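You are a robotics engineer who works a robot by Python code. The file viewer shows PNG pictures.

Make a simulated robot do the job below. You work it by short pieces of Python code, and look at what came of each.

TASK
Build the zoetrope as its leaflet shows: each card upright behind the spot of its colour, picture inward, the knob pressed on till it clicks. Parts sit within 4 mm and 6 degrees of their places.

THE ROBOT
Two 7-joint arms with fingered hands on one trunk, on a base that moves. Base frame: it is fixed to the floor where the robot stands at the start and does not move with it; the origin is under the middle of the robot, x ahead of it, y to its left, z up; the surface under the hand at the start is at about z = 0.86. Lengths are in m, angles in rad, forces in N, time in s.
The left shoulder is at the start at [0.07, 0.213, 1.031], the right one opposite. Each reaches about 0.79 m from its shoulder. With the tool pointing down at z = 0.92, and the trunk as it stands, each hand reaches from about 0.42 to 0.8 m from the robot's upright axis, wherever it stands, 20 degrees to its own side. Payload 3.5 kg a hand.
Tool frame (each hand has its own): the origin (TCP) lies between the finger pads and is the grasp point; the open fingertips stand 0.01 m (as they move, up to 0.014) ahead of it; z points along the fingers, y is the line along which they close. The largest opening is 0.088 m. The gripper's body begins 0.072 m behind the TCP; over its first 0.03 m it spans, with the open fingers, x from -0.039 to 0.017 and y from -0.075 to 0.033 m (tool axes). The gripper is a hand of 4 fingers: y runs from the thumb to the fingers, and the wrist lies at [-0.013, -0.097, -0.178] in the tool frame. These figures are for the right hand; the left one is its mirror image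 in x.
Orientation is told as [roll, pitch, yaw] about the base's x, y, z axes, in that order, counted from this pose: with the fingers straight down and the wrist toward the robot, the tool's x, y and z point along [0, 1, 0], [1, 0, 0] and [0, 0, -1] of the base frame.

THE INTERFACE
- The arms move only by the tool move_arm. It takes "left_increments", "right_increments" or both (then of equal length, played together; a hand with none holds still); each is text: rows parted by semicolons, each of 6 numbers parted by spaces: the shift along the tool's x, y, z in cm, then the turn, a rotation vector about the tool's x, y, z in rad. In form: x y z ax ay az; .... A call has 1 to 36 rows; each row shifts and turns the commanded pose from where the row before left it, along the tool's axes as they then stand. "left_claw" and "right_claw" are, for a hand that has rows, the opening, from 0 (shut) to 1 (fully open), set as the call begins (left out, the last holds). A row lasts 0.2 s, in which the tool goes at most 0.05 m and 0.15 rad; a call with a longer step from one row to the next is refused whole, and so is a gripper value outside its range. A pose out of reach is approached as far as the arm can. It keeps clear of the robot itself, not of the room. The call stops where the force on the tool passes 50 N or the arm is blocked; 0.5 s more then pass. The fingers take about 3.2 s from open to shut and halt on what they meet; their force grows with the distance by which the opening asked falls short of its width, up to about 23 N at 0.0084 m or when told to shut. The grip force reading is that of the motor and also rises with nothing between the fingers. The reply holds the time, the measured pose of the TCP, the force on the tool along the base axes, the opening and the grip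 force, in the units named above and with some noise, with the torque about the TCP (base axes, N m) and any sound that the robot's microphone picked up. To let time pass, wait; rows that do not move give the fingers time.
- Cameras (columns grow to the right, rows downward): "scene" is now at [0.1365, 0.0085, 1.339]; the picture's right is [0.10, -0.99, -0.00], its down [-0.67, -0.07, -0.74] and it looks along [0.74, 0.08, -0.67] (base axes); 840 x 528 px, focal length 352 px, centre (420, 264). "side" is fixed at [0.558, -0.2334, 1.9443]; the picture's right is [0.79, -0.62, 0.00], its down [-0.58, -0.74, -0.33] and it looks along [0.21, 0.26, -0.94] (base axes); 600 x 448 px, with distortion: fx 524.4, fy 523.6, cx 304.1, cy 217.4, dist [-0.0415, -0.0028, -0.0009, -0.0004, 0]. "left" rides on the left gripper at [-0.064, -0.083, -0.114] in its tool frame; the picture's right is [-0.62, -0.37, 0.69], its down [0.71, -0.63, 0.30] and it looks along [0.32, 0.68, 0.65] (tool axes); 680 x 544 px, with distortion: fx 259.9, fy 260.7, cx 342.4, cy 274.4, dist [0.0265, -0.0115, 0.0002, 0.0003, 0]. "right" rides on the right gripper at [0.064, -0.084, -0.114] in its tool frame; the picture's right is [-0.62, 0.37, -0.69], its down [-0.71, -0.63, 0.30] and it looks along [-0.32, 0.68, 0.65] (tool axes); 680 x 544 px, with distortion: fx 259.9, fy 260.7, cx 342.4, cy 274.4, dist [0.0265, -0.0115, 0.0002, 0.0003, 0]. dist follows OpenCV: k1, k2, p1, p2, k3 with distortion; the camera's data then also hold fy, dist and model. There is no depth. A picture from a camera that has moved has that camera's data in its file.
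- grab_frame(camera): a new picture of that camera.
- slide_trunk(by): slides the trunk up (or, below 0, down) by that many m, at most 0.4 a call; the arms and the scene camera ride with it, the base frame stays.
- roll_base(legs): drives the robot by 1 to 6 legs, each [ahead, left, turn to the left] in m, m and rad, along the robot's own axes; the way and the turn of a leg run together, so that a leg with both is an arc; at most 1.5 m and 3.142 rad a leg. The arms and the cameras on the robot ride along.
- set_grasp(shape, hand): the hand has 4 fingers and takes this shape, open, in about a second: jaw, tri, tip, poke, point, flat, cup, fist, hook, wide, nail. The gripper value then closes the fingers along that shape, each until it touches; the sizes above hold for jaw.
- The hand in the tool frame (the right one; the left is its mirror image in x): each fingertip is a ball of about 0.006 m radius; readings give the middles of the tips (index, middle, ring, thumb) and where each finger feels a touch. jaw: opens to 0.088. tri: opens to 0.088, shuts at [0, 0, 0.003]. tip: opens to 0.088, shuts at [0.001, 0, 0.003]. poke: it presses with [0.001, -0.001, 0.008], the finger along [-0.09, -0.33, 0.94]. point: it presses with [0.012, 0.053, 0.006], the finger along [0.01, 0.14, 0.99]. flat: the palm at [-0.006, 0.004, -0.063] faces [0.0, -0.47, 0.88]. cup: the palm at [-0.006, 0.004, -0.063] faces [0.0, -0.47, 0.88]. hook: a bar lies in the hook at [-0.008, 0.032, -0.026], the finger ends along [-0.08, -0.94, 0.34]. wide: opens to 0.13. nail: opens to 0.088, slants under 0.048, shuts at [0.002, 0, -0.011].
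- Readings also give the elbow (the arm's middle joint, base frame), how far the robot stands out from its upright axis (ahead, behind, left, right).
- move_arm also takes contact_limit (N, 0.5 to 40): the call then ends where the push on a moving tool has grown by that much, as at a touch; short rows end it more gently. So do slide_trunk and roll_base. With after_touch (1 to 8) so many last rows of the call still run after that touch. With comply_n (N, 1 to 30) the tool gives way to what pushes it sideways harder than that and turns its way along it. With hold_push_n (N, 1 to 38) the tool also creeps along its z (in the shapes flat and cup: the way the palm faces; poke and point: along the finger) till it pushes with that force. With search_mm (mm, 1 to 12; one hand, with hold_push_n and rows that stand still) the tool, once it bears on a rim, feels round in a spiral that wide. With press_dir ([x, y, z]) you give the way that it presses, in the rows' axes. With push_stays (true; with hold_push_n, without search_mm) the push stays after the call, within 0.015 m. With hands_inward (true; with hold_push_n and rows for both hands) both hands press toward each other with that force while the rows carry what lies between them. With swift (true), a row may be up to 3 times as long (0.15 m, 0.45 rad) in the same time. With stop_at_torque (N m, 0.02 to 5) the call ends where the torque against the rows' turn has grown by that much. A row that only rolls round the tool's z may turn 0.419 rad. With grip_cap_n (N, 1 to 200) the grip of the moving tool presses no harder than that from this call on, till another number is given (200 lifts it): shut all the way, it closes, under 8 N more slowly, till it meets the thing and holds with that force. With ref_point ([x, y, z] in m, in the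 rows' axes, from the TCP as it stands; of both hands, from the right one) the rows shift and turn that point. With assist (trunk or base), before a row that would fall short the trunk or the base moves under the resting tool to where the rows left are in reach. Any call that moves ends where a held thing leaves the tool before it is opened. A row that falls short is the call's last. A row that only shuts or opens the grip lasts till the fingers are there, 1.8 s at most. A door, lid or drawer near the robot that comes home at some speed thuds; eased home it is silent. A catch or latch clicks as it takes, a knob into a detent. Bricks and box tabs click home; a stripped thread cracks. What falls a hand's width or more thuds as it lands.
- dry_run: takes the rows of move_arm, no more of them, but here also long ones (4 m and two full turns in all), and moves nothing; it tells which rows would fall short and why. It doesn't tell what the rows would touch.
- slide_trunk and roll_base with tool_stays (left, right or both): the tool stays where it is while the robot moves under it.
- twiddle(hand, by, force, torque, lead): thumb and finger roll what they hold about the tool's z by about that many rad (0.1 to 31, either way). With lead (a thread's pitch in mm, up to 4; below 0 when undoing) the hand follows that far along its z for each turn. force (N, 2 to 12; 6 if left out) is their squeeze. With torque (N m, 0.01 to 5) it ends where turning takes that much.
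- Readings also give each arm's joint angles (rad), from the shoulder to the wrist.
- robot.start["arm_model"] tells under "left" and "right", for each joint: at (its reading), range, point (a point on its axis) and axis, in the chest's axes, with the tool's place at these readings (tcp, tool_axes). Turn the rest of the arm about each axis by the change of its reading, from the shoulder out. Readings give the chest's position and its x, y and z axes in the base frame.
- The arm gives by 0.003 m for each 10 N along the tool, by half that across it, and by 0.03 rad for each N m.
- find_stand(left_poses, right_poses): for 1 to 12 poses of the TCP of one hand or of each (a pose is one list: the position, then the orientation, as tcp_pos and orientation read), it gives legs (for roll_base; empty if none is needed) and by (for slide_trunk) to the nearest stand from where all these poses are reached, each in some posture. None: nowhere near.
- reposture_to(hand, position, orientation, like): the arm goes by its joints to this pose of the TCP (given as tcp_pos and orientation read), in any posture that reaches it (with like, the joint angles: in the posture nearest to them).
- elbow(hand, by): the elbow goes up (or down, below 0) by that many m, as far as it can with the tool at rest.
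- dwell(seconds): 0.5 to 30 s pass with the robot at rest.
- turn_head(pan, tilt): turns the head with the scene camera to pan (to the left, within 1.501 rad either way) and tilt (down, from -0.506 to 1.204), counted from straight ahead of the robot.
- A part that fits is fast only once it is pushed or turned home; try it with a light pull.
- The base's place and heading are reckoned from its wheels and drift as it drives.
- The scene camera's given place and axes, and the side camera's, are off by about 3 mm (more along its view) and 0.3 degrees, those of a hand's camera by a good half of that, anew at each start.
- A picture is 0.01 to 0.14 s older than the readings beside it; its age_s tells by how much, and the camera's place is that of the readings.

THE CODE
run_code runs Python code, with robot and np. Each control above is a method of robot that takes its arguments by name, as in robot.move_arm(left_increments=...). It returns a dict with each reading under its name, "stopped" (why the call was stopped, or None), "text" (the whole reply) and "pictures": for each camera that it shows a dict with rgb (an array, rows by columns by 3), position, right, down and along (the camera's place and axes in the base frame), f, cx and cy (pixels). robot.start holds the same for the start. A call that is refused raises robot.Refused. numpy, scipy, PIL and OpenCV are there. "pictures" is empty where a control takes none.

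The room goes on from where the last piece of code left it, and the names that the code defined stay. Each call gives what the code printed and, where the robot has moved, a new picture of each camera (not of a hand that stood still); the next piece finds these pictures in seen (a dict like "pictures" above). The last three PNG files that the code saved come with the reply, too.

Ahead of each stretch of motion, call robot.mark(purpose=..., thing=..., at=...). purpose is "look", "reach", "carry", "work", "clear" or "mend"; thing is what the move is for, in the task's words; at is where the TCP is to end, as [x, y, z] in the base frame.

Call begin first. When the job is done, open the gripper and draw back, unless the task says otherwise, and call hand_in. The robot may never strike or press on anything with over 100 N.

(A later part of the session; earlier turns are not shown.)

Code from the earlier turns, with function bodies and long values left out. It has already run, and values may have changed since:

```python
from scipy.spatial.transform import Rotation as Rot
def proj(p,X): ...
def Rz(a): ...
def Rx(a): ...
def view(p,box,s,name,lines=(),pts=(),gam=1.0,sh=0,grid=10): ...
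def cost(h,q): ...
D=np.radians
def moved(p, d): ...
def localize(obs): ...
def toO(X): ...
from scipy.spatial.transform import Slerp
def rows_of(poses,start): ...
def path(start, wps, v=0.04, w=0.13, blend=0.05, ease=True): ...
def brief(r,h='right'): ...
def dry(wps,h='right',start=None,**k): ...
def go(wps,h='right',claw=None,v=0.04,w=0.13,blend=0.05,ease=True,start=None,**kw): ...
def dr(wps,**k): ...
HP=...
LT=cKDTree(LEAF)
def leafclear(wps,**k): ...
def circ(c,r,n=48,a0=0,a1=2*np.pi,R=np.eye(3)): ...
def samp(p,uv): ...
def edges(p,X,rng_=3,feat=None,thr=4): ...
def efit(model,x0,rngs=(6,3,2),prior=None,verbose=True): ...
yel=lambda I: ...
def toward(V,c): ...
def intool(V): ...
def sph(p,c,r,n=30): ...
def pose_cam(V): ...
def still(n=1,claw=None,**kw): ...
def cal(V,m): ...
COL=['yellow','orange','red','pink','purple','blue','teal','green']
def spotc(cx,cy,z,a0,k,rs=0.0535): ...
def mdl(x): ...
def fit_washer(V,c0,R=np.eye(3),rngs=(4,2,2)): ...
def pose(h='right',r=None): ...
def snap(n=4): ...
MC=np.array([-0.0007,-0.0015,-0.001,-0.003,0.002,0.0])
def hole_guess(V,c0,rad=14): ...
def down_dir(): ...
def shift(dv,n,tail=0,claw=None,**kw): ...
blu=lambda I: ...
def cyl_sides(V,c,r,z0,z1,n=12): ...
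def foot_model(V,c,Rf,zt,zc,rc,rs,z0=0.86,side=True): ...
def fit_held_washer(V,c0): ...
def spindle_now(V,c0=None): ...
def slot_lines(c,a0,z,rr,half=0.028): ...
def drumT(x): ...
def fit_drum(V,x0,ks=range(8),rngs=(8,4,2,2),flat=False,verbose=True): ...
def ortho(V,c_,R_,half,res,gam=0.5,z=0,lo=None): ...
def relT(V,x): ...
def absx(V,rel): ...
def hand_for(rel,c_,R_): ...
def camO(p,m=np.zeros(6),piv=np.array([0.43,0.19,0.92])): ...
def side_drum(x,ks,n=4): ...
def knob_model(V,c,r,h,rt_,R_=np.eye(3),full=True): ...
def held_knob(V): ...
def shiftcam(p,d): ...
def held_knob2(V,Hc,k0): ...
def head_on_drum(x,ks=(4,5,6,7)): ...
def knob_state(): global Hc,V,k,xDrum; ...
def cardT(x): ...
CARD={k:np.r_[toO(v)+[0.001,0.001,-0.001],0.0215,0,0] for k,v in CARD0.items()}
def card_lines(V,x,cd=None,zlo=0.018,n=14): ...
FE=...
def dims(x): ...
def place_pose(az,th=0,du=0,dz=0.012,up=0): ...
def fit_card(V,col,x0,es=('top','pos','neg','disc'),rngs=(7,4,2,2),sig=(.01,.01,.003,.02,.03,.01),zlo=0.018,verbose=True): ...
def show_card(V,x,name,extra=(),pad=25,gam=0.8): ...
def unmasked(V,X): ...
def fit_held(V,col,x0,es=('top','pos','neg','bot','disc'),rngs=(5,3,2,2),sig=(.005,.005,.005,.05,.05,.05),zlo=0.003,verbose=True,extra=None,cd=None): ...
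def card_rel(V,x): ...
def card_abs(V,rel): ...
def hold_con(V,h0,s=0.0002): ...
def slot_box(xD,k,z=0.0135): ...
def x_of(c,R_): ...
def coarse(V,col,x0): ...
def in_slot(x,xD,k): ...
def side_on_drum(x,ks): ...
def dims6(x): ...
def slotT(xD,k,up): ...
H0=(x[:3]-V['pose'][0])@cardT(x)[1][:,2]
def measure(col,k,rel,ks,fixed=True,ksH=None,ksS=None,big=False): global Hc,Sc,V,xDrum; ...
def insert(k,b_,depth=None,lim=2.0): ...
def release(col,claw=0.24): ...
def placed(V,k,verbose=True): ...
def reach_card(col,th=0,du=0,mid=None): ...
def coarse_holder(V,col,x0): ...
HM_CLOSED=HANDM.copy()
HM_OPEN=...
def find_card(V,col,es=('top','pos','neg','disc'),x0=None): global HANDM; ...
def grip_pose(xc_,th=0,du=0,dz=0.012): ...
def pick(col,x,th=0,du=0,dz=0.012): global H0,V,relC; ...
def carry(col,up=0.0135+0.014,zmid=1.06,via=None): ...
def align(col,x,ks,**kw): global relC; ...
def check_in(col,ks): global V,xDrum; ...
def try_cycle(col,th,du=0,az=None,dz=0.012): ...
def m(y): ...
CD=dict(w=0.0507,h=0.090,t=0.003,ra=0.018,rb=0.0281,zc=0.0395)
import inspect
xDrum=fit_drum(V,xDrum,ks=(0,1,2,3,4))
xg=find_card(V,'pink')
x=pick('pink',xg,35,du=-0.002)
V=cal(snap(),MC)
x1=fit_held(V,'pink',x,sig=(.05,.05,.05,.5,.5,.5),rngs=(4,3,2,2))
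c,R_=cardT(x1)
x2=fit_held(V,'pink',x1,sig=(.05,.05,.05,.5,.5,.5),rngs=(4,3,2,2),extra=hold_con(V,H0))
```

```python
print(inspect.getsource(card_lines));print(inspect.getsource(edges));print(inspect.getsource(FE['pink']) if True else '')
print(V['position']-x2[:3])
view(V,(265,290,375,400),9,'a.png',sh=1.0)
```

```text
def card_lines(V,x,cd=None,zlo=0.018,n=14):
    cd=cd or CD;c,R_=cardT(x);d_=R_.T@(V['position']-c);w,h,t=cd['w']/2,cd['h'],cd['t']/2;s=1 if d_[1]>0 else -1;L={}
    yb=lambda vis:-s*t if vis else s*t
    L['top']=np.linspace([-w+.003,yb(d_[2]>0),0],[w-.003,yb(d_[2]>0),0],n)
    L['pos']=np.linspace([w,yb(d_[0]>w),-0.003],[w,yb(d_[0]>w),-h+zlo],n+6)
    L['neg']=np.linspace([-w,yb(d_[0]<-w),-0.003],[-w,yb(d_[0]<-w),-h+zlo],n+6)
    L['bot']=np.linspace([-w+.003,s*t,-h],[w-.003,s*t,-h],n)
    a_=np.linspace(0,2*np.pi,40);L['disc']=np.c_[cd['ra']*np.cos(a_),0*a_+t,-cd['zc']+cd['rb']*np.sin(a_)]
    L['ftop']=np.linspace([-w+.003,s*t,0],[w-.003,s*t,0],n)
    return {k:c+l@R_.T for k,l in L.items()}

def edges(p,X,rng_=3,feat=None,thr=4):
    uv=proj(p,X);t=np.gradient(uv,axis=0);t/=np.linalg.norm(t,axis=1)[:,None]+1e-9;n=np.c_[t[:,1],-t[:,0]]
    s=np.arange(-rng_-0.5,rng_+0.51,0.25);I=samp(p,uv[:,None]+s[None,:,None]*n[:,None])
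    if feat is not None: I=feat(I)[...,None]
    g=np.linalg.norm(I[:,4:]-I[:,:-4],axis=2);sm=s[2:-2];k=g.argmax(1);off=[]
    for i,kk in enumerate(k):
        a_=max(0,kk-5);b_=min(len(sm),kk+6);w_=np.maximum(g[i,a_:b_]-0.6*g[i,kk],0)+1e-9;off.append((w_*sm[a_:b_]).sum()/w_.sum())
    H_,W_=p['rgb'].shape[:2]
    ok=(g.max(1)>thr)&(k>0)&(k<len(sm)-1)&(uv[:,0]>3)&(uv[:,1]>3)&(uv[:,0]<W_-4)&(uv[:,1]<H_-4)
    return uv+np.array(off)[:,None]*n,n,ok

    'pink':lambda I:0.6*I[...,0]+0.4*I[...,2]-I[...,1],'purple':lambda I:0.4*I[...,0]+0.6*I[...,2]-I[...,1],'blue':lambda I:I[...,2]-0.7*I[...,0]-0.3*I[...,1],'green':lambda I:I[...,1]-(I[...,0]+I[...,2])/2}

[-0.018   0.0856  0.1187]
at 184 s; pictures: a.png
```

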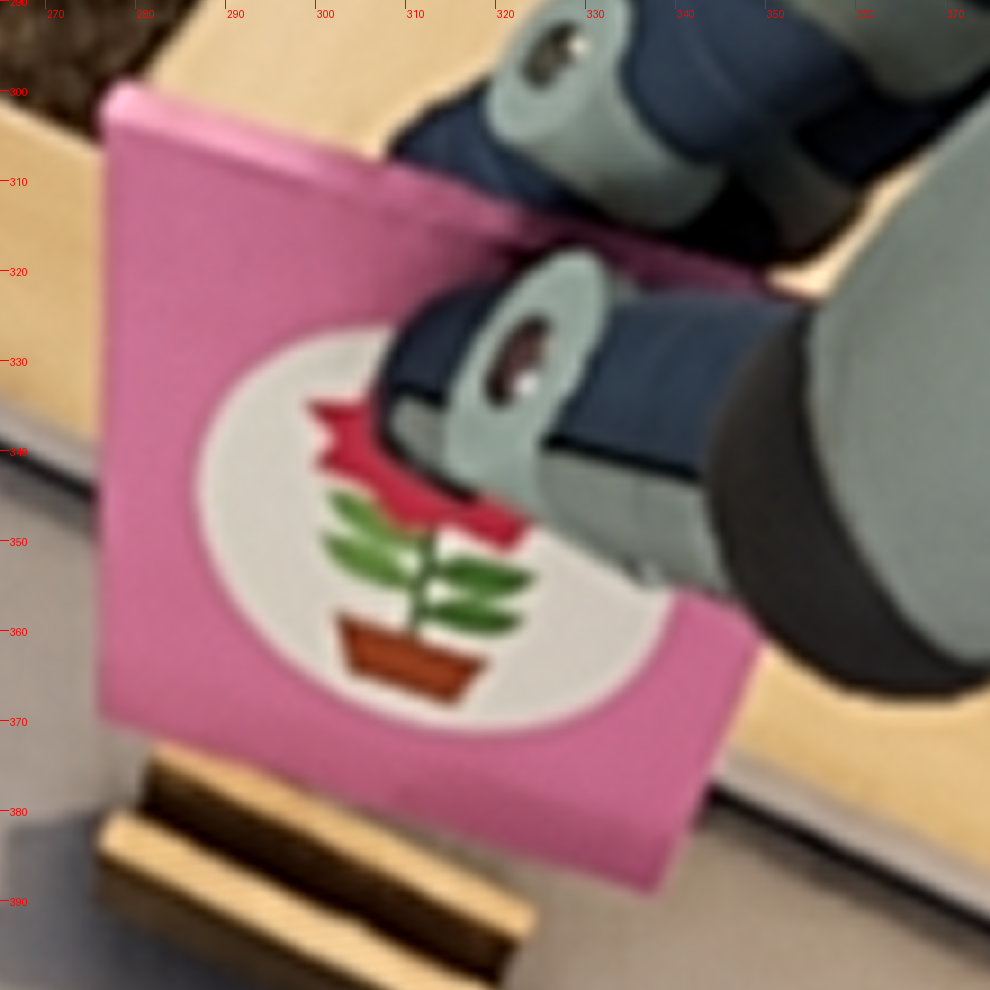

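```python
relC=card_rel(V,x2)
def card_pts(c,R_):
    u,z=np.meshgrid(np.linspace(-CD['w']/2,CD['w']/2,11),np.linspace(-CD['h'],0,16));return c+np.c_[u.ravel(),0*u.ravel(),z.ravel()]@R_.T
from scipy.spatial import cKDTree
PLACED=[0,1,2];INHOLD=['purple','blue','teal','green']
def clear_rep(wps,rel=None,xD=None,**k):
    xD=xDrum if xD is None else xD
    T=cKDTree(np.vstack([card_pts(*slotT(xD,j,0)) for j in PLACED]+[card_pts(*cardT(CARD[c])) for c in INHOLD]));ps=path(pose(),wps,0.004,0.03,**k)
    o={'hand-leaf':min(LT.query(p+HP@R.T)[0].min() for p,R in ps),'hand-cards':min(T.query(p+HP@R.T)[0].min() for p,R in ps)}
    if rel is not None:
        o['card-cards']=min(T.query(card_pts(p+R@rel[0],R@rel[1]))[0].min() for p,R in ps);o['card-leaf']=min(LT.query(card_pts(p+R@rel[0],R@rel[1]))[0].min() for p,R in ps)
    return {a:round(b*1e3,1) for a,b in o.items()}
def carry_wps(col,up=0.0135+0.014,zmid=1.06,out=0.04,vup=0.025,fr=0.55):
    k=COL.index(col);tg,Rt=hand_for(relC,*slotT(xDrum,k,up));p,R=pose();az=xDrum[3]+k*np.pi/4
    via=tg+out*np.array([np.cos(az),np.sin(az),0])+[0,0,vup]
    d1=(az+np.pi)%(2*np.pi)-np.pi/2-card_abs({'pose':(p,R)},relC)[3]
    Rm=Slerp([0,1],Rot.from_matrix([Rz(d1*fr)@R,Rz(-d1*(1-fr))@Rt]))(fr).as_matrix()
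    return [(np.r_[p[:2]+[-0.015,0.005],zmid],R),(np.r_[(p[:2]+via[:2])/2,max(zmid,via[2])],Rm),(via,Rt),(tg,Rt)]
for out in (0.04,0.03,0.025,0.02):
    wps=carry_wps('pink',out=out);print(out,clear_rep(wps,relC,blend=0.03))
print(HP.min(0),HP.max(0),len(HP))
```

```text
0.04 {'hand-leaf': np.float64(66.1), 'hand-cards': np.float64(7.9), 'card-cards': np.float64(10.1), 'card-leaf': np.float64(79.0)}
0.03 {'hand-leaf': np.float64(69.2), 'hand-cards': np.float64(7.9), 'card-cards': np.float64(10.1), 'card-leaf': np.float64(86.9)}
0.025 {'hand-leaf': np.float64(71.0), 'hand-cards': np.float64(7.9), 'card-cards': np.float64(10.1), 'card-leaf': np.float64(90.9)}
0.02 {'hand-leaf': np.float64(72.8), 'hand-cards': np.float64(7.9), 'card-cards': np.float64(10.1), 'card-leaf': np.float64(94.9)}
[-0.068 -0.152 -0.233] [0.089 0.062 0.012] 30
at 184 s; pictures: none, as the robot has not moved
```

```python
def carry2(col,up=0.0135+0.014,**kw):
    wps=carry_wps(col,up=up,**kw);tg,Rt=wps[-1]
    t_=dr(wps+[(tg-[0,0,up],Rt)]);print(t_);assert t_.startswith('every')
    go(wps,v=0.035,blend=0.03)
carry2('pink',out=0.035)
KS=(1,2,3,4,5,6)
x,b_,e=measure('pink',3,relC,KS,big=True)
```

```text
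every row is in reach
stop: None | t 189.9 pos [0.4797, 0.2455, 1.0362] ori [0.645, 0.002, 0.661] F [-1.1, -0.6, -0.6] gap 0.0 grip 7.1 q [2.681, 0.112, -0.93, 2.269, -0.967, 0.159, 0.152]
    right_touch: [[0.0076, -0.0009, 0.0041], [-0.008, 0.0018, 0.002], -, [0.0013, -0.0027, 0.0033]]
    right joints allow a turn about the tool's z of: [3.84, -2.443]
    rows 23 err mm [ 1.1 -0.9  2.9] deg [ 0.21  0.25 -0.07]
fit [ 0.4212  0.1905  0.9258 -1.542   0.0056 -0.0062] med res 0.09 px, n 110
card [ 0.4742  0.2459  1.0452  2.3916 -0.017  -0.0069] res 0.18 {'top': 13, 'pos': 30, 'neg': 11, 'bot': 24, 'disc': 24}
   bottom: radial 4.4 tang 0.1 height 28.8 mm; yaw 0.4 lean -0.5 turn -0.4 deg
   bottom: radial 2.7 tang -0.6 height 33.5 mm; yaw 0.4 lean -1.3 turn -0.8 deg
at 190 s; pictures: scene, right, side, a.png
```

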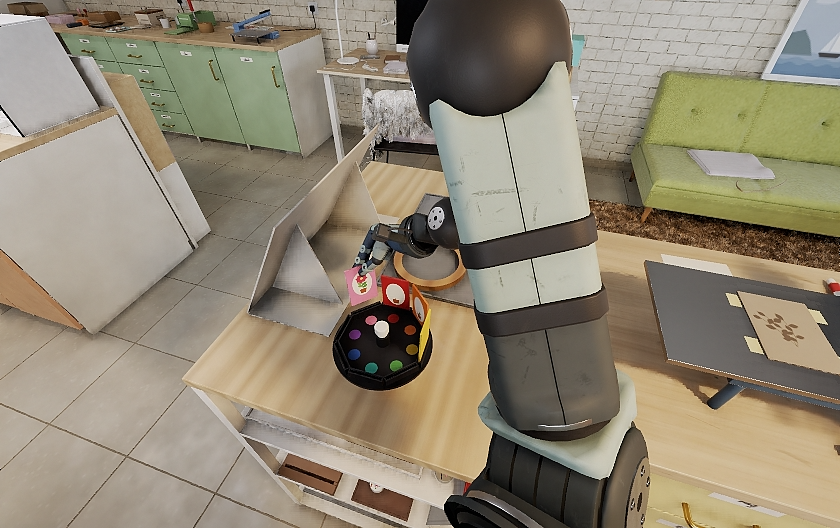

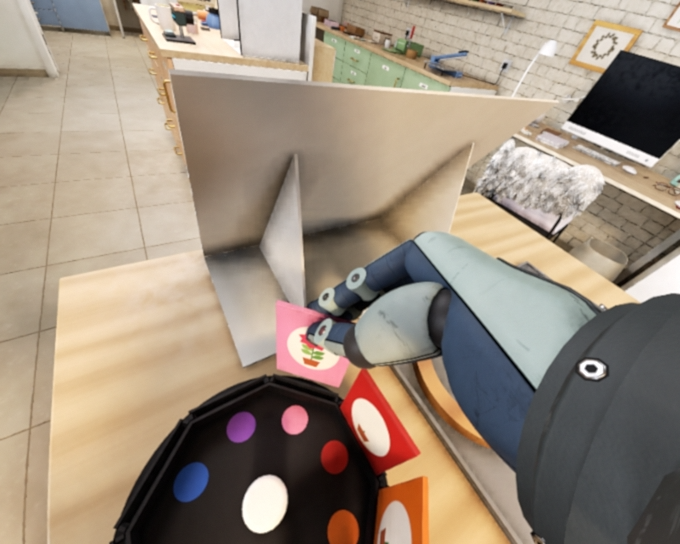

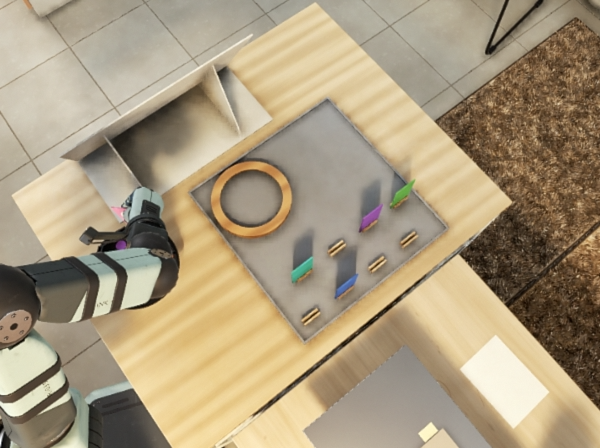

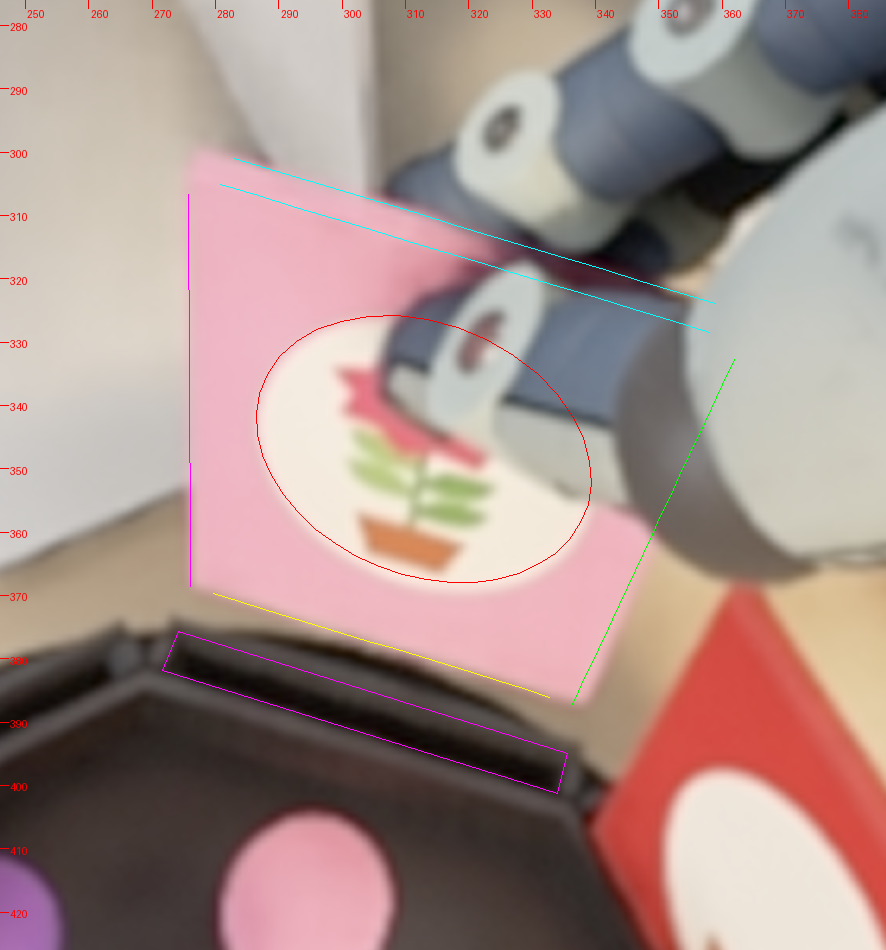

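```python
Hc=head_on_drum(xDrum,(2,3,4,5,6,7))
xf=fit_held(V,'pink',x,sig=(.05,.05,.05,.5,.5,.5),rngs=(2,2),verbose=False)
for xx,nm in ((x,'a.png'),(xf,'b.png')):
    L=list(card_lines(Hc,xx,None,0).values())[:5]+[slot_box(xDrum,3)]+list(card_lines(Hc,x_of(*slotT(xDrum,2,-0.0005)),None,0).values())[:5];u=proj(Hc,np.vstack(L)).mean(0).astype(int);view(Hc,(u[0]-40,u[1]-35,u[0]+40,u[1]+35),11,nm,lines=L,gam=0.8)
    Ls=card_lines(Hc,xx,None,0.003,24)
    for e_ in ('pos','neg','bot','top'):
        pt,n,ok=edges(Hc,Ls[e_],2,FE['pink']);print(e_,np.median(((pt-proj(Hc,Ls[e_]))*n).sum(1)[ok]).round(2),n.mean(0).round(2),end='; ')
    print()
```

```text
fit [-0.0002 -0.002 ] med res 0.10 px, n 94
pos -0.4 [ 0.98 -0.18]; neg 0.39 [ 0.99 -0.1 ]; bot -0.36 [0.36 0.93]; top 0.02 [0.33 0.95]; 
pos -1.21 [ 0.99 -0.17]; neg -0.41 [ 1.   -0.09]; bot 0.55 [0.36 0.93]; top 0.78 [0.32 0.95];
at 190 s; pictures: a.png, b.png
```

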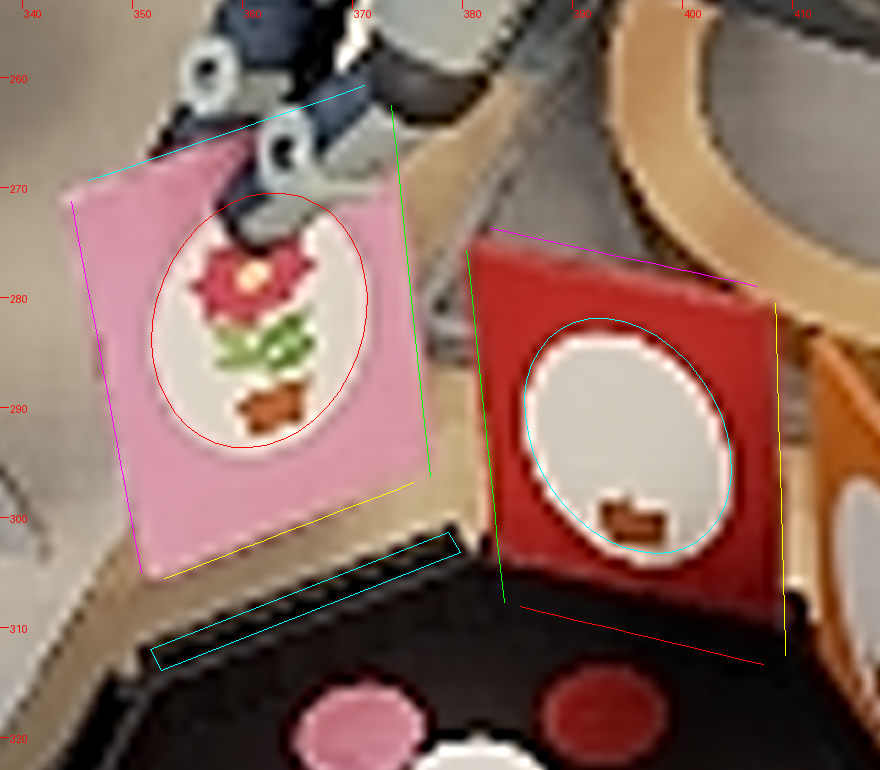

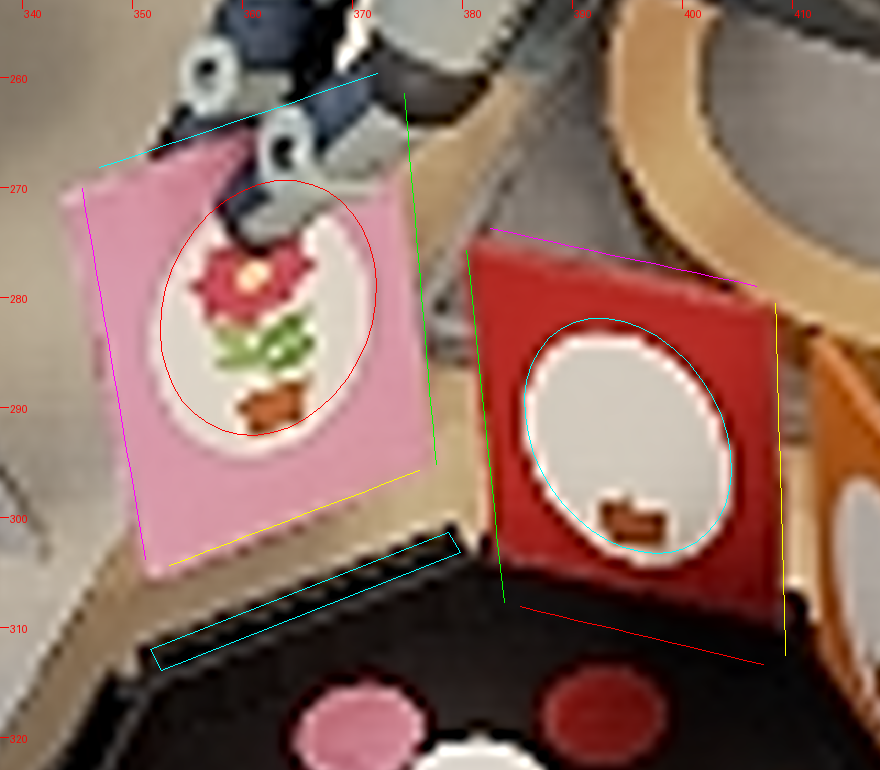

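```python
x,b_,e=align('pink',x,KS)
assert np.abs(b_[:2]).max()<0.0025 and np.abs(e).max()<0.025
b_[1]-=0.0005
r=insert(3,b_)
x,b_,e=check_in('pink',KS)
```

```text
stop: None | t 191.2 pos [0.4767, 0.2438, 1.0226] ori [0.641, 0.013, 0.653] F [0.2, -0.5, -0.2] gap 0.0 grip 7.3 q [2.655, 0.12, -0.915, 2.285, -0.958, 0.188, 0.143]
    right_touch: [[0.0084, -0.001, 0.0035], [-0.0079, 0.0019, 0.002], -, [0.0013, -0.0029, 0.003]]
    right joints allow a turn about the tool's z of: [3.84, -3.491]
    rows 5 err mm [-0.7  0.1 -1.6] deg [ 0.42 -0.02 -0.08]
fit [ 0.4214  0.1901  0.9246 -1.5405  0.0084 -0.006 ] med res 0.07 px, n 118
card [ 0.4713  0.2444  1.0317  2.3855 -0.0014 -0.0041] res 0.21 {'top': 13, 'pos': 30, 'neg': 10, 'bot': 24, 'disc': 22}
   bottom: radial -0.0 tang 1.2 height 16.3 mm; yaw -0.1 lean 0.5 turn -0.2 deg
   bottom: radial -1.6 tang 0.6 height 20.7 mm; yaw 0.0 lean -0.3 turn -0.4 deg
stop: None | t 193.4 pos [0.4774, 0.2442, 1.0052] ori [0.641, 0.013, 0.653] F [0.3, 0.5, -0.1] gap 0.0 grip 7.2 q [2.613, 0.162, -0.892, 2.288, -0.96, 0.239, 0.099]
    right_touch: [[0.0076, -0.0004, 0.004], [-0.0081, 0.0017, 0.002], -, [0.0001, -0.003, 0.0035]]
    right joints allow a turn about the tool's z of: [3.84, -3.316]
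    rows 9 err mm [ 0.2  0.9 -0.1] deg [-0.  0. -0.]
fit [ 0.4224  0.1907  0.9248 -1.5409  0.0084 -0.0039] med res 0.07 px, n 116
if rigid:
   bottom: radial -0.5 tang 1.3 height -1.2 mm; yaw -0.0 lean 0.4 turn -0.1 deg
card [0.4718 0.245  1.0151 2.3963 0.0158 0.0169] res 0.17 {'top': 12, 'pos': 30, 'neg': 9, 'disc': 24}
   bottom: radial -1.9 tang -0.2 height -0.3 mm; yaw 0.6 lean 1.4 turn 1.1 deg
at 193 s; pictures: scene, right, side, a.png
```

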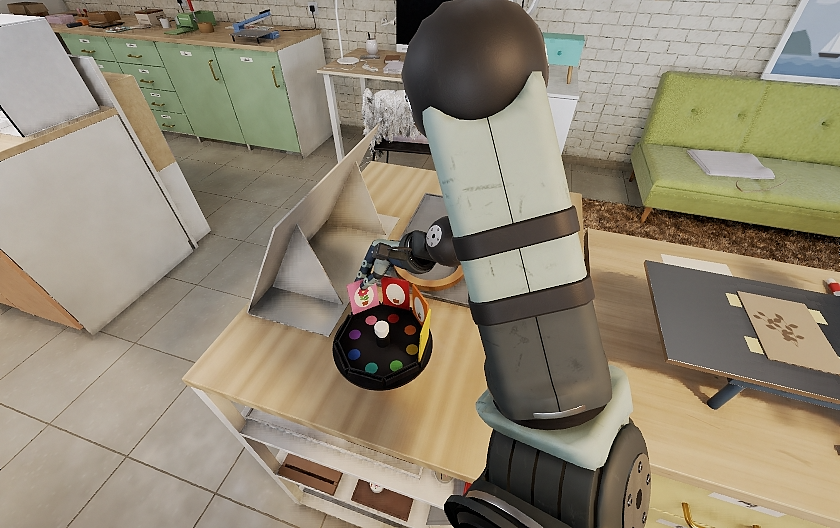

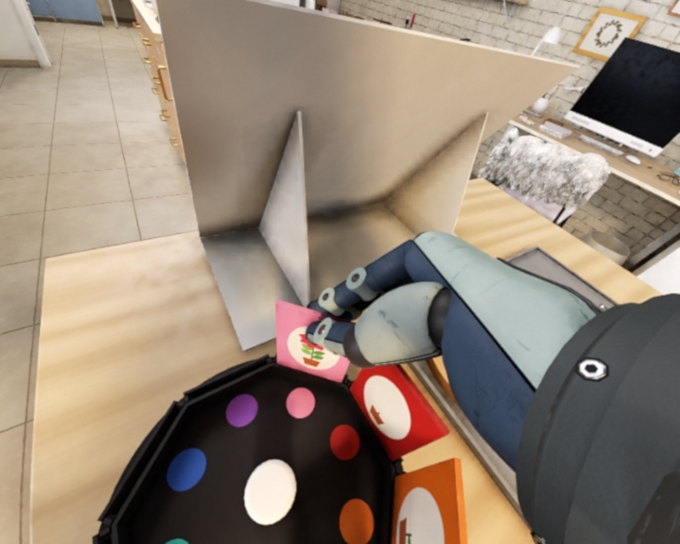

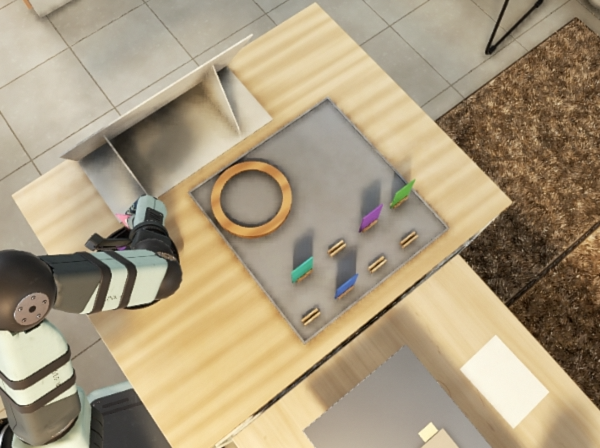

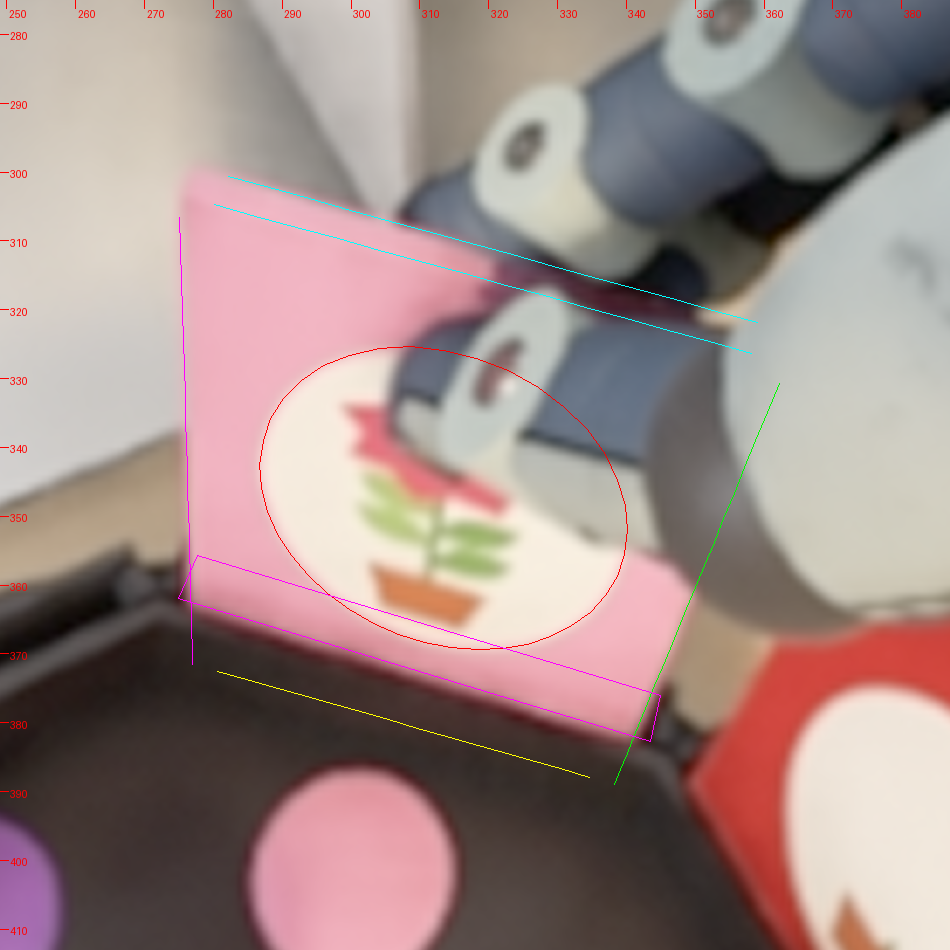

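```python
release('pink');PLACED.append(3)
V=cal(snap(),MC);xDrum=fit_drum(V,xDrum,ks=(1,2,3,4,5));xr=placed(V,3);show_card(V,xr,'a.png',extra=[slot_box(xDrum,3)],gam=0.6)
def arc_wps(p,R,d,c=None,n=None):
    c=np.r_[xDrum[:2],0] if c is None else np.r_[c[:2],0];n=n or int(np.ceil(abs(d)/0.15))
    return [(c+Rz(a)@(p-c),Rz(a)@R) for a in np.linspace(0,d,n+1)[1:]]
def dr_rows(ps):
    return robot.dry_run(right_increments=rows_of(ps,pose()))['text'].split('\n')[0]
for th,du in ((15,-0.008),(18,-0.004),(20,-0.002)):
    print('purple',th,du,try_cycle('purple',th,du))
    q,Rq=grip_pose(x_of(*slotT(xDrum,4,0)),th,du);print('   arc',dr_rows([(q+[0,0,0.03],Rq),(q,Rq)]+arc_wps(q,Rq,D(-180),n=18))[:330])
print('blue',try_cycle('blue',0))
q,Rq=grip_pose(x_of(*slotT(xDrum,5,0)),0,0);print('   arc',dr_rows([(q+[0,0,0.03],Rq),(q,Rq)]+arc_wps(q,Rq,D(-180),n=18))[:330])
for th,du in ((55,-0.015),(60,-0.012),(60,-0.015),(65,-0.012)):
    print('green',th,du,try_cycle('green',th,du,az=70))
```

```text
stop: None | t 196.5 pos [0.4769, 0.2455, 1.0415] ori [0.636, 0.014, 0.652] F [0.2, 0.4, -0.2] gap 0.0216 grip 0.2 q [2.704, 0.082, -0.929, 2.278, -0.948, 0.136, 0.187]
    right joints allow a turn about the tool's z of: [3.84, -2.443]
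fit [ 0.4221  0.191   0.9252 -1.5415  0.0033 -0.0052] med res 0.08 px, n 114
pink   bottom: radial -2.2 tang -0.4 height 1.0 mm; yaw 1.2 lean 0.3 turn -0.5 deg
purple 15 -0.008 right hand would fall short: row 19 (row 19: the arm is stretched; short by 0.026 m and 0.0 rad; no clear posture reaches the last pose from here; it 
   arc every row is in reach
purple 18 -0.004 pick ok; every row is in reach
   arc every row is in reach
purple 20 -0.002 pick ok; every row is in reach
   arc every row is in reach
blue pick ok; every row is in reach
   arc every row is in reach
green 55 -0.015 right hand would fall short: row 19 (row 19: the arm is stretched; short by 0.005 m and 0.0 rad; the last pose is in reach with the trunk moved by -0.
green 60 -0.012 pick ok; every row is in reach
green 60 -0.015 pick ok; every row is in reach
green 65 -0.012 pick ok; every row is in reach
at 197 s; pictures: scene, right, side, a.png
```

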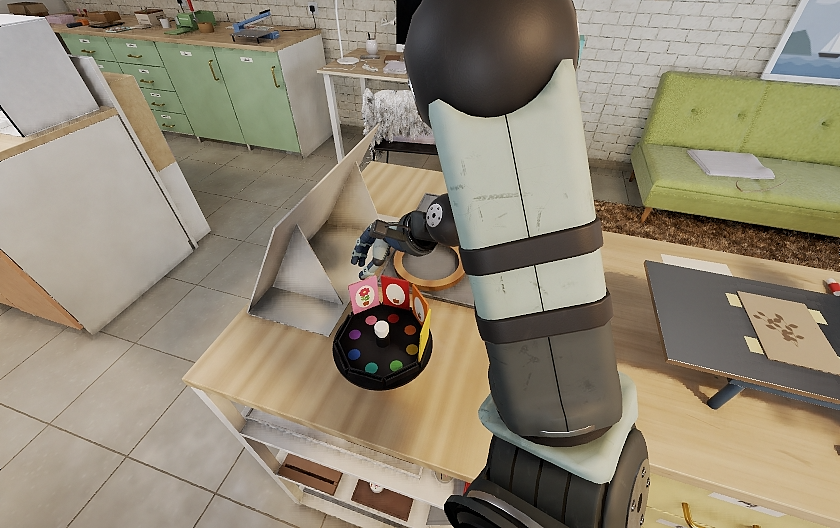

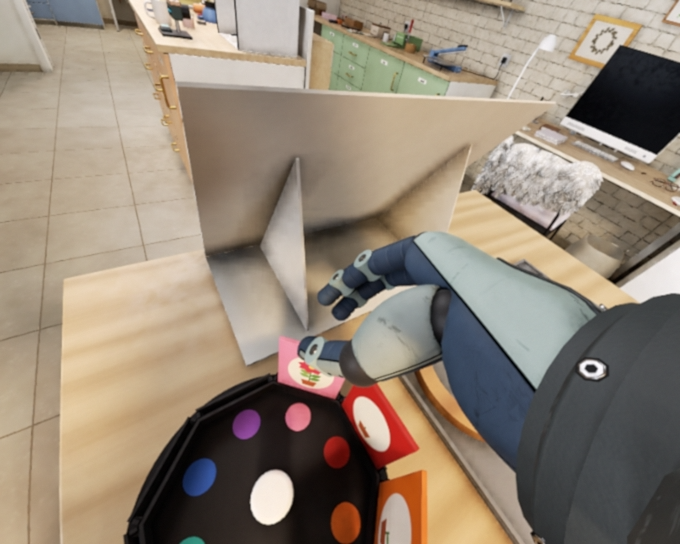

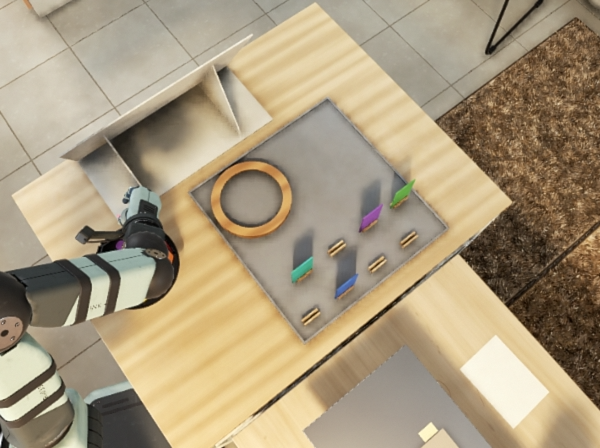

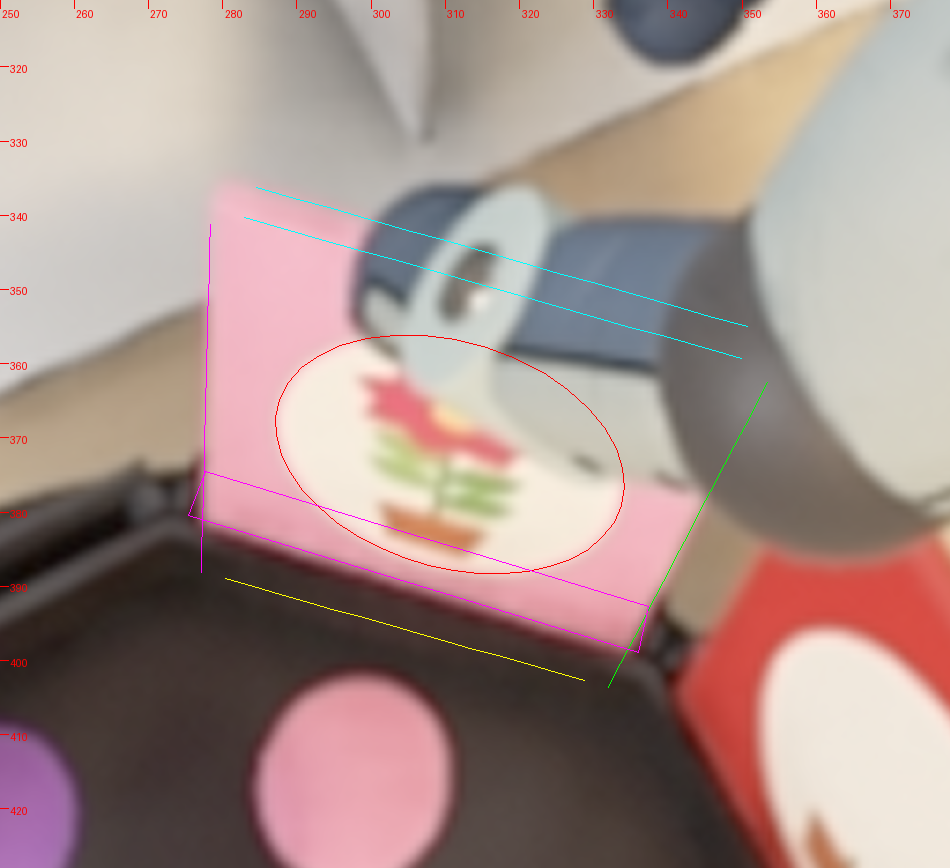

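```python
reach_card('purple',21,-0.002)
V=cal(snap(),MC);xg=find_card(V,'purple');print((xg-CARD['purple'])*1e3);show_card(V,xg,'b.png')
assert np.abs(xg-CARD['purple'])[:3].max()<0.003 and abs(xg[4])<0.02
xg[3]=0.0215;xg[4]=-0.004;xg[5]=0
x=pick('purple',xg,21,du=-0.002)
```

```text
every row is in reach 0.08221287823302914
stop: None | t 201.9 pos [0.8658, -0.0145, 0.9811] ori [0.361, -0.037, -1.559] F [-0.6, 0.5, -0.1] gap 0.0245 grip 0.1 q [1.852, 0.733, -0.944, 0.586, 0.052, -1.157, 1.948]
    right joints allow a turn about the tool's z of: [0.0, -2.618]
    rows 20 err mm [ 0.7 -0.1  1.9] deg [0.02 0.33 0.25]
fit [ 0.8694 -0.0099  0.9561  0.0204  0.0025 -0.0001] med res 0.06 px, n 69
[ 1.8115  0.4029  0.074  -1.0593  2.5437 -0.0899]
card [ 0.8694 -0.01    0.956   0.0254  0.0028 -0.0009] res 0.11 {'top': 11, 'pos': 30, 'neg': 17, 'disc': 30}
[ 1.8239  0.2804 -0.0282  3.9206  2.8427 -0.8578]
stop: None | t 204.2 pos [0.8672, -0.015, 0.9466] ori [0.367, -0.045, -1.568] F [0.0, 0.9, 0.3] gap 0.017 grip 0.1 q [1.744, 0.763, -0.867, 0.531, 0.066, -1.143, 1.988]
    right joints allow a turn about the tool's z of: [0.0, -2.967]
    rows 6 err mm [ 0.3 -0.9 -0.6] deg [-0.21 -0.01 -0.25]
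card [ 0.8688 -0.0091  0.956   0.0224 -0.0018 -0.0006] res 0.07 {'top': 14, 'pos': 30, 'neg': 4, 'disc': 24}
pinch point on card [ -1.1597  -1.7496 -12.5629]
stop: None | t 205.5 pos [0.8672, -0.0146, 0.9469] ori [0.367, -0.045, -1.568] F [0.3, 0.3, 1.8] gap 0.0 grip 7.0 q [1.744, 0.761, -0.867, 0.531, 0.066, -1.143, 1.988]
    right_mean force: [-0.17, -0.24, 0.4]
    right_touch: [[0.0078, 0.0017, 0.0038], [-0.007, 0.0006, 0.004], -, [0.0002, -0.0022, 0.0034]]
    right joints allow a turn about the tool's z of: [0.0, -2.967]
stop: None | t 206.8 pos [0.8676, -0.0161, 0.9805] ori [0.367, -0.045, -1.568] F [-0.2, 0.6, -0.4] gap 0.0 grip 6.5 q [1.838, 0.744, -0.934, 0.562, 0.079, -1.169, 1.934]
    right_touch: [[0.0078, 0.0021, 0.003], [-0.0072, 0.0017, 0.0042], -, [0.0003, -0.0003, 0.0034]]
    right joints allow a turn about the tool's z of: [0.0, -2.618]
    rows 5 err mm [ 0.4 -1.2 -1.1] deg [-0.  0. -0.]
card [ 0.8686 -0.0126  0.989  -0.0328  0.0053 -0.0526] res 0.18 {'top': 0, 'pos': 30, 'neg': 19, 'bot': 24, 'disc': 27}
[ 0.0041 -0.0031 -0.0077]
at 207 s; pictures: scene, right, side, b.png, a.png
```

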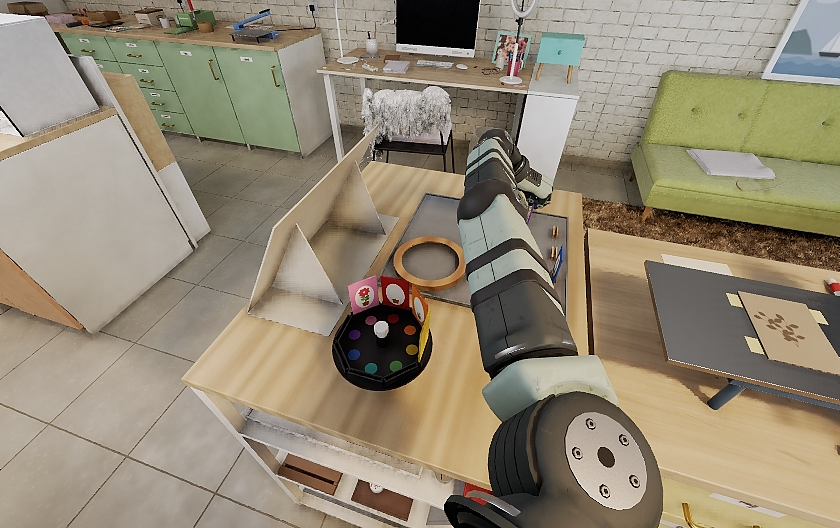

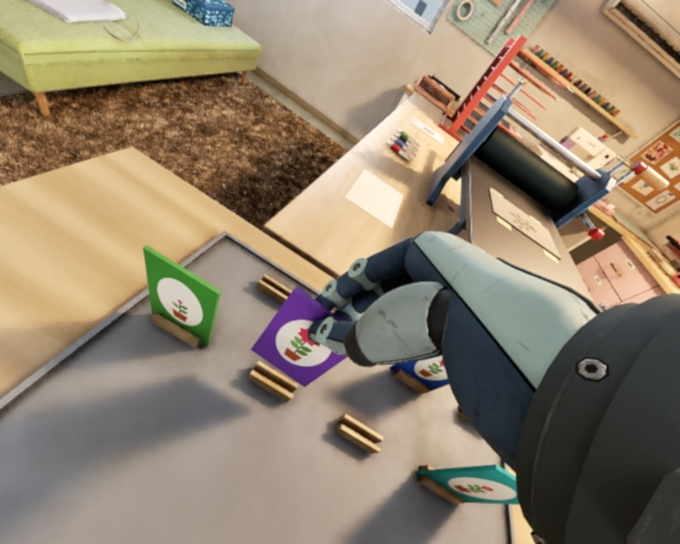

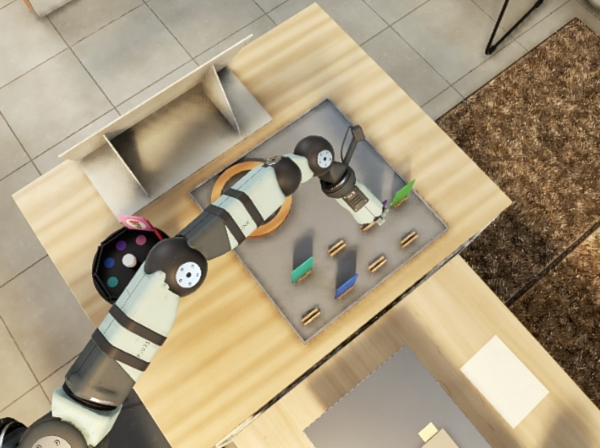

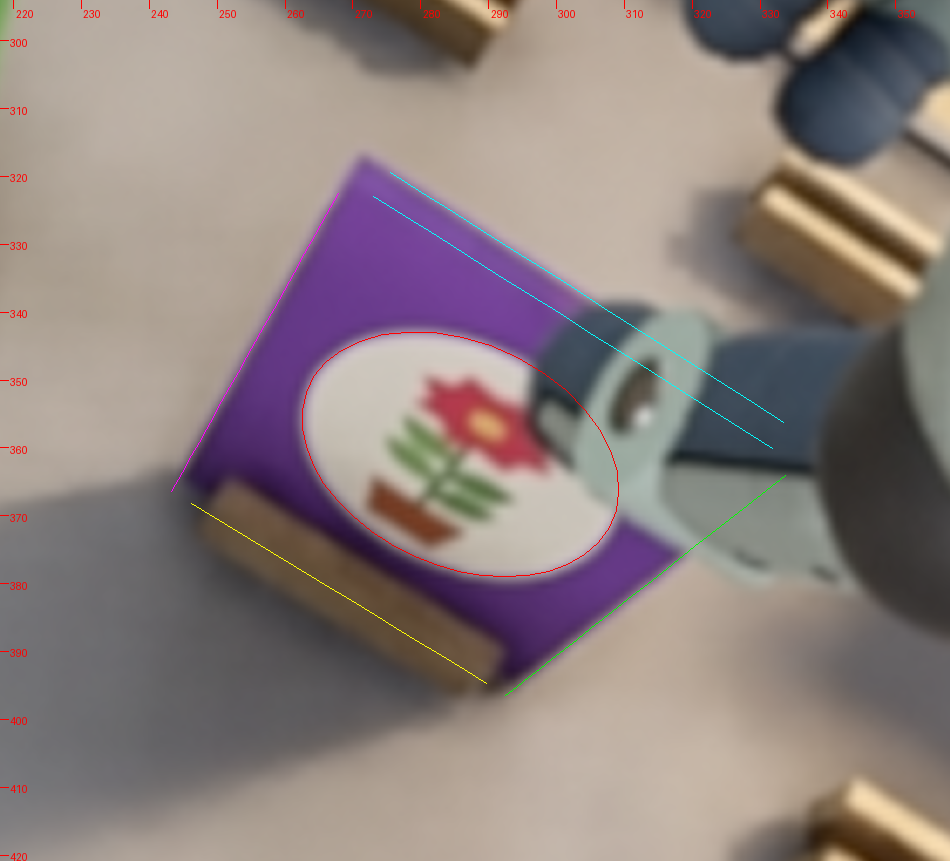

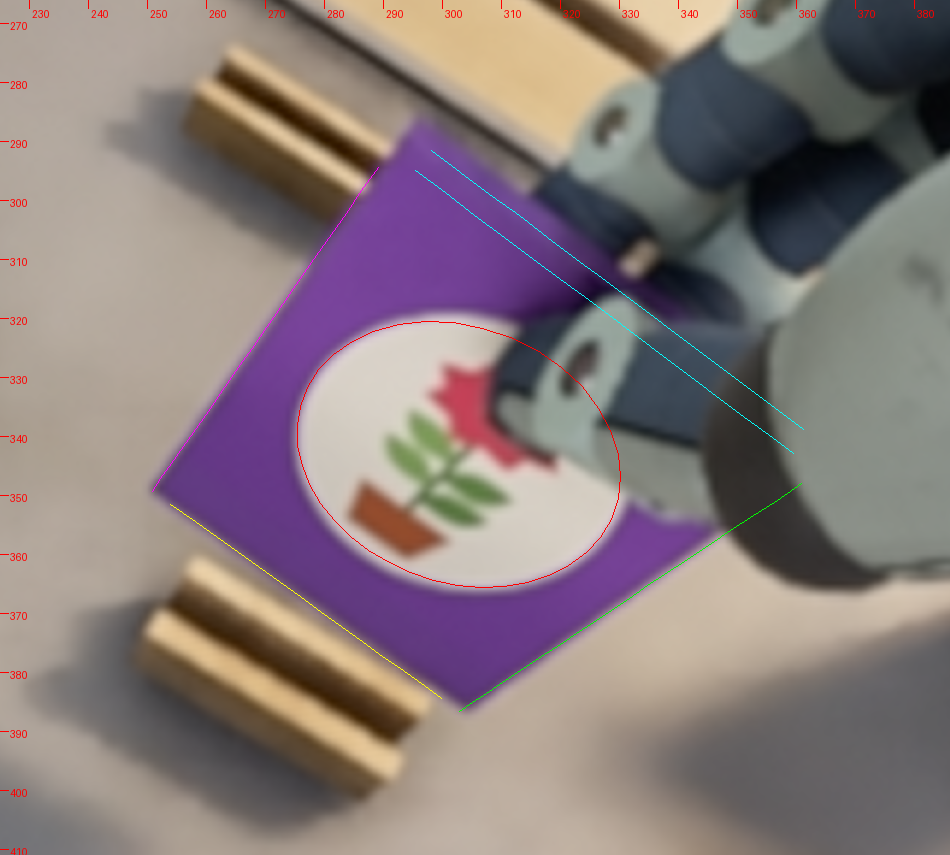

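```python
INHOLD.remove('purple')
def refit(V,col,x,es=('top','pos','neg','bot','disc'),**kw):
    # edge-normalised refit from several starts
    best=None
    for dy in (-0.003,-0.0015,0,0.0015,0.003):
        c,R_=cardT(x);x0=x_of(c+R_[:,1]*dy,R_@Rx(-dy/0.09));x1=fit_held(V,col,x0,es,rngs=(4,3,2,2),verbose=False,extra=hold_con(V,H0),**kw)
        L=card_lines(V,x1,None,kw.get('zlo',0.003),24);sc=[]
        for e_ in es:
            pt,n,ok=edges(V,L[e_],4,None if e_=='disc' else FE[col]);ok&=unmasked(V,L[e_])
            sc.append(np.median(np.abs(((pt-proj(V,L[e_]))*n).sum(1)[ok])) if ok.sum()>2 else 0)
        s=np.sum(np.square(sc))
        if best is None or s<best[0]: best=(s,x1,np.round(sc,2))
    print('refit',best[1],best[2]);return best[1]
x=refit(V,'purple',x);show_card(V,x,'a.png');relC=card_rel(V,x);print(relC[0])
for out in (0.04,0.03):
    wps=carry_wps('purple',out=out);print(out,clear_rep(wps,relC,blend=0.03))
```

```text
refit [ 0.8686 -0.012   0.989  -0.0306 -0.002  -0.0537] [0.   0.13 0.35 0.1  0.37]
[ 0.004  -0.0037 -0.0077]
0.04 {'hand-leaf': np.float64(11.6), 'hand-cards': np.float64(10.1), 'card-cards': np.float64(7.5), 'card-leaf': np.float64(86.7)}
0.03 {'hand-leaf': np.float64(17.4), 'hand-cards': np.float64(10.1), 'card-cards': np.float64(1.4), 'card-leaf': np.float64(93.2)}
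at 207 s; pictures: a.png
```

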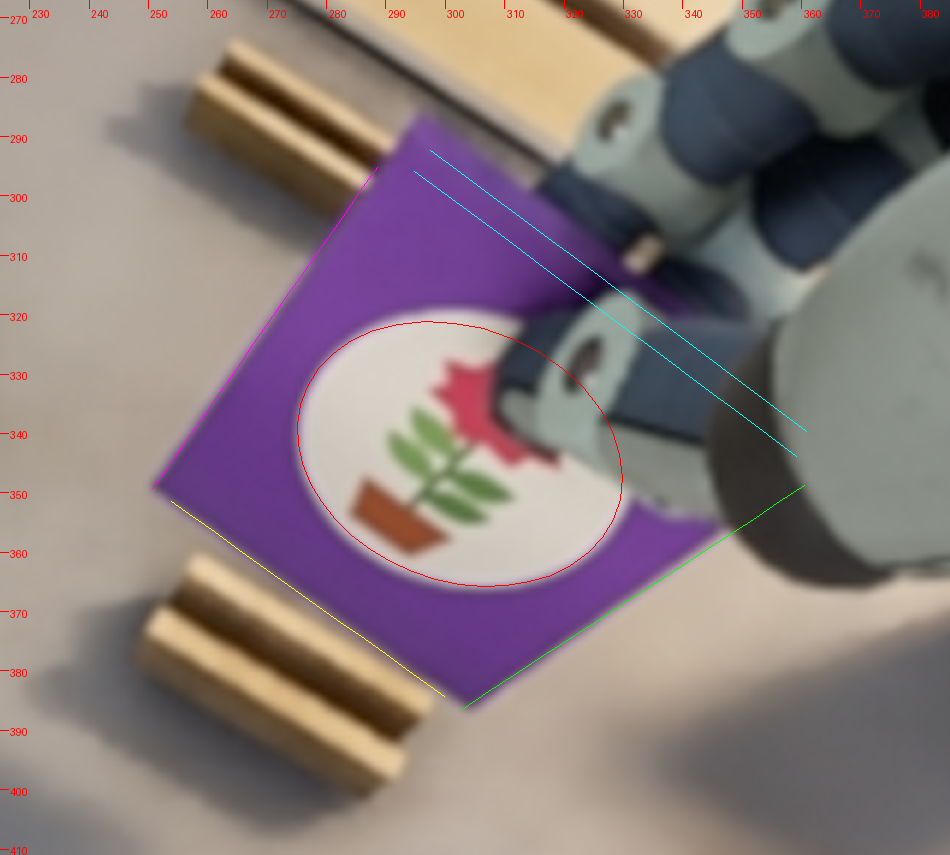

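```python
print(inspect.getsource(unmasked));print(type(HM_CLOSED),getattr(HM_CLOSED,'shape',None))
L=card_lines(V,x,None,0.003,24);print(unmasked(V,L['top']));print(edges(V,L['top'],4,FE['purple'])[2]);print(proj(V,L['top'])[:8])
try: print(HM_CLOSED.vertices,HM_OPEN.vertices)
except Exception as ex: print(HM_CLOSED if np.size(HM_CLOSED)<200 else '',HM_OPEN if np.size(HM_OPEN)<200 else '')
```

```text
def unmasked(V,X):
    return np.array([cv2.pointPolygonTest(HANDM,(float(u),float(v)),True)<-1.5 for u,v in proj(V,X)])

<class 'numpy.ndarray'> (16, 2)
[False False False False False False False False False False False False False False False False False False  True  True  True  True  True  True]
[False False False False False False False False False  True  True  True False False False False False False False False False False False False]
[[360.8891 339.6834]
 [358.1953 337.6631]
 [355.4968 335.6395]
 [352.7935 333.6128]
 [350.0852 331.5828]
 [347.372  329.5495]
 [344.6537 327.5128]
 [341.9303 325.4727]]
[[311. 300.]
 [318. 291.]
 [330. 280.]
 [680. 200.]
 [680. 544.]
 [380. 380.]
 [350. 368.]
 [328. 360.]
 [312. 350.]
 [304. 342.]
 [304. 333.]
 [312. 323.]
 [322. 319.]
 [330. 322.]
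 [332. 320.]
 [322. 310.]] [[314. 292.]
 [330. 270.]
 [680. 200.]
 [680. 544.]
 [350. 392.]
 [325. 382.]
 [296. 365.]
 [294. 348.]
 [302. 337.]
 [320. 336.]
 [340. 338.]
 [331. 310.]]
at 207 s; pictures: none, as the robot has not moved
```

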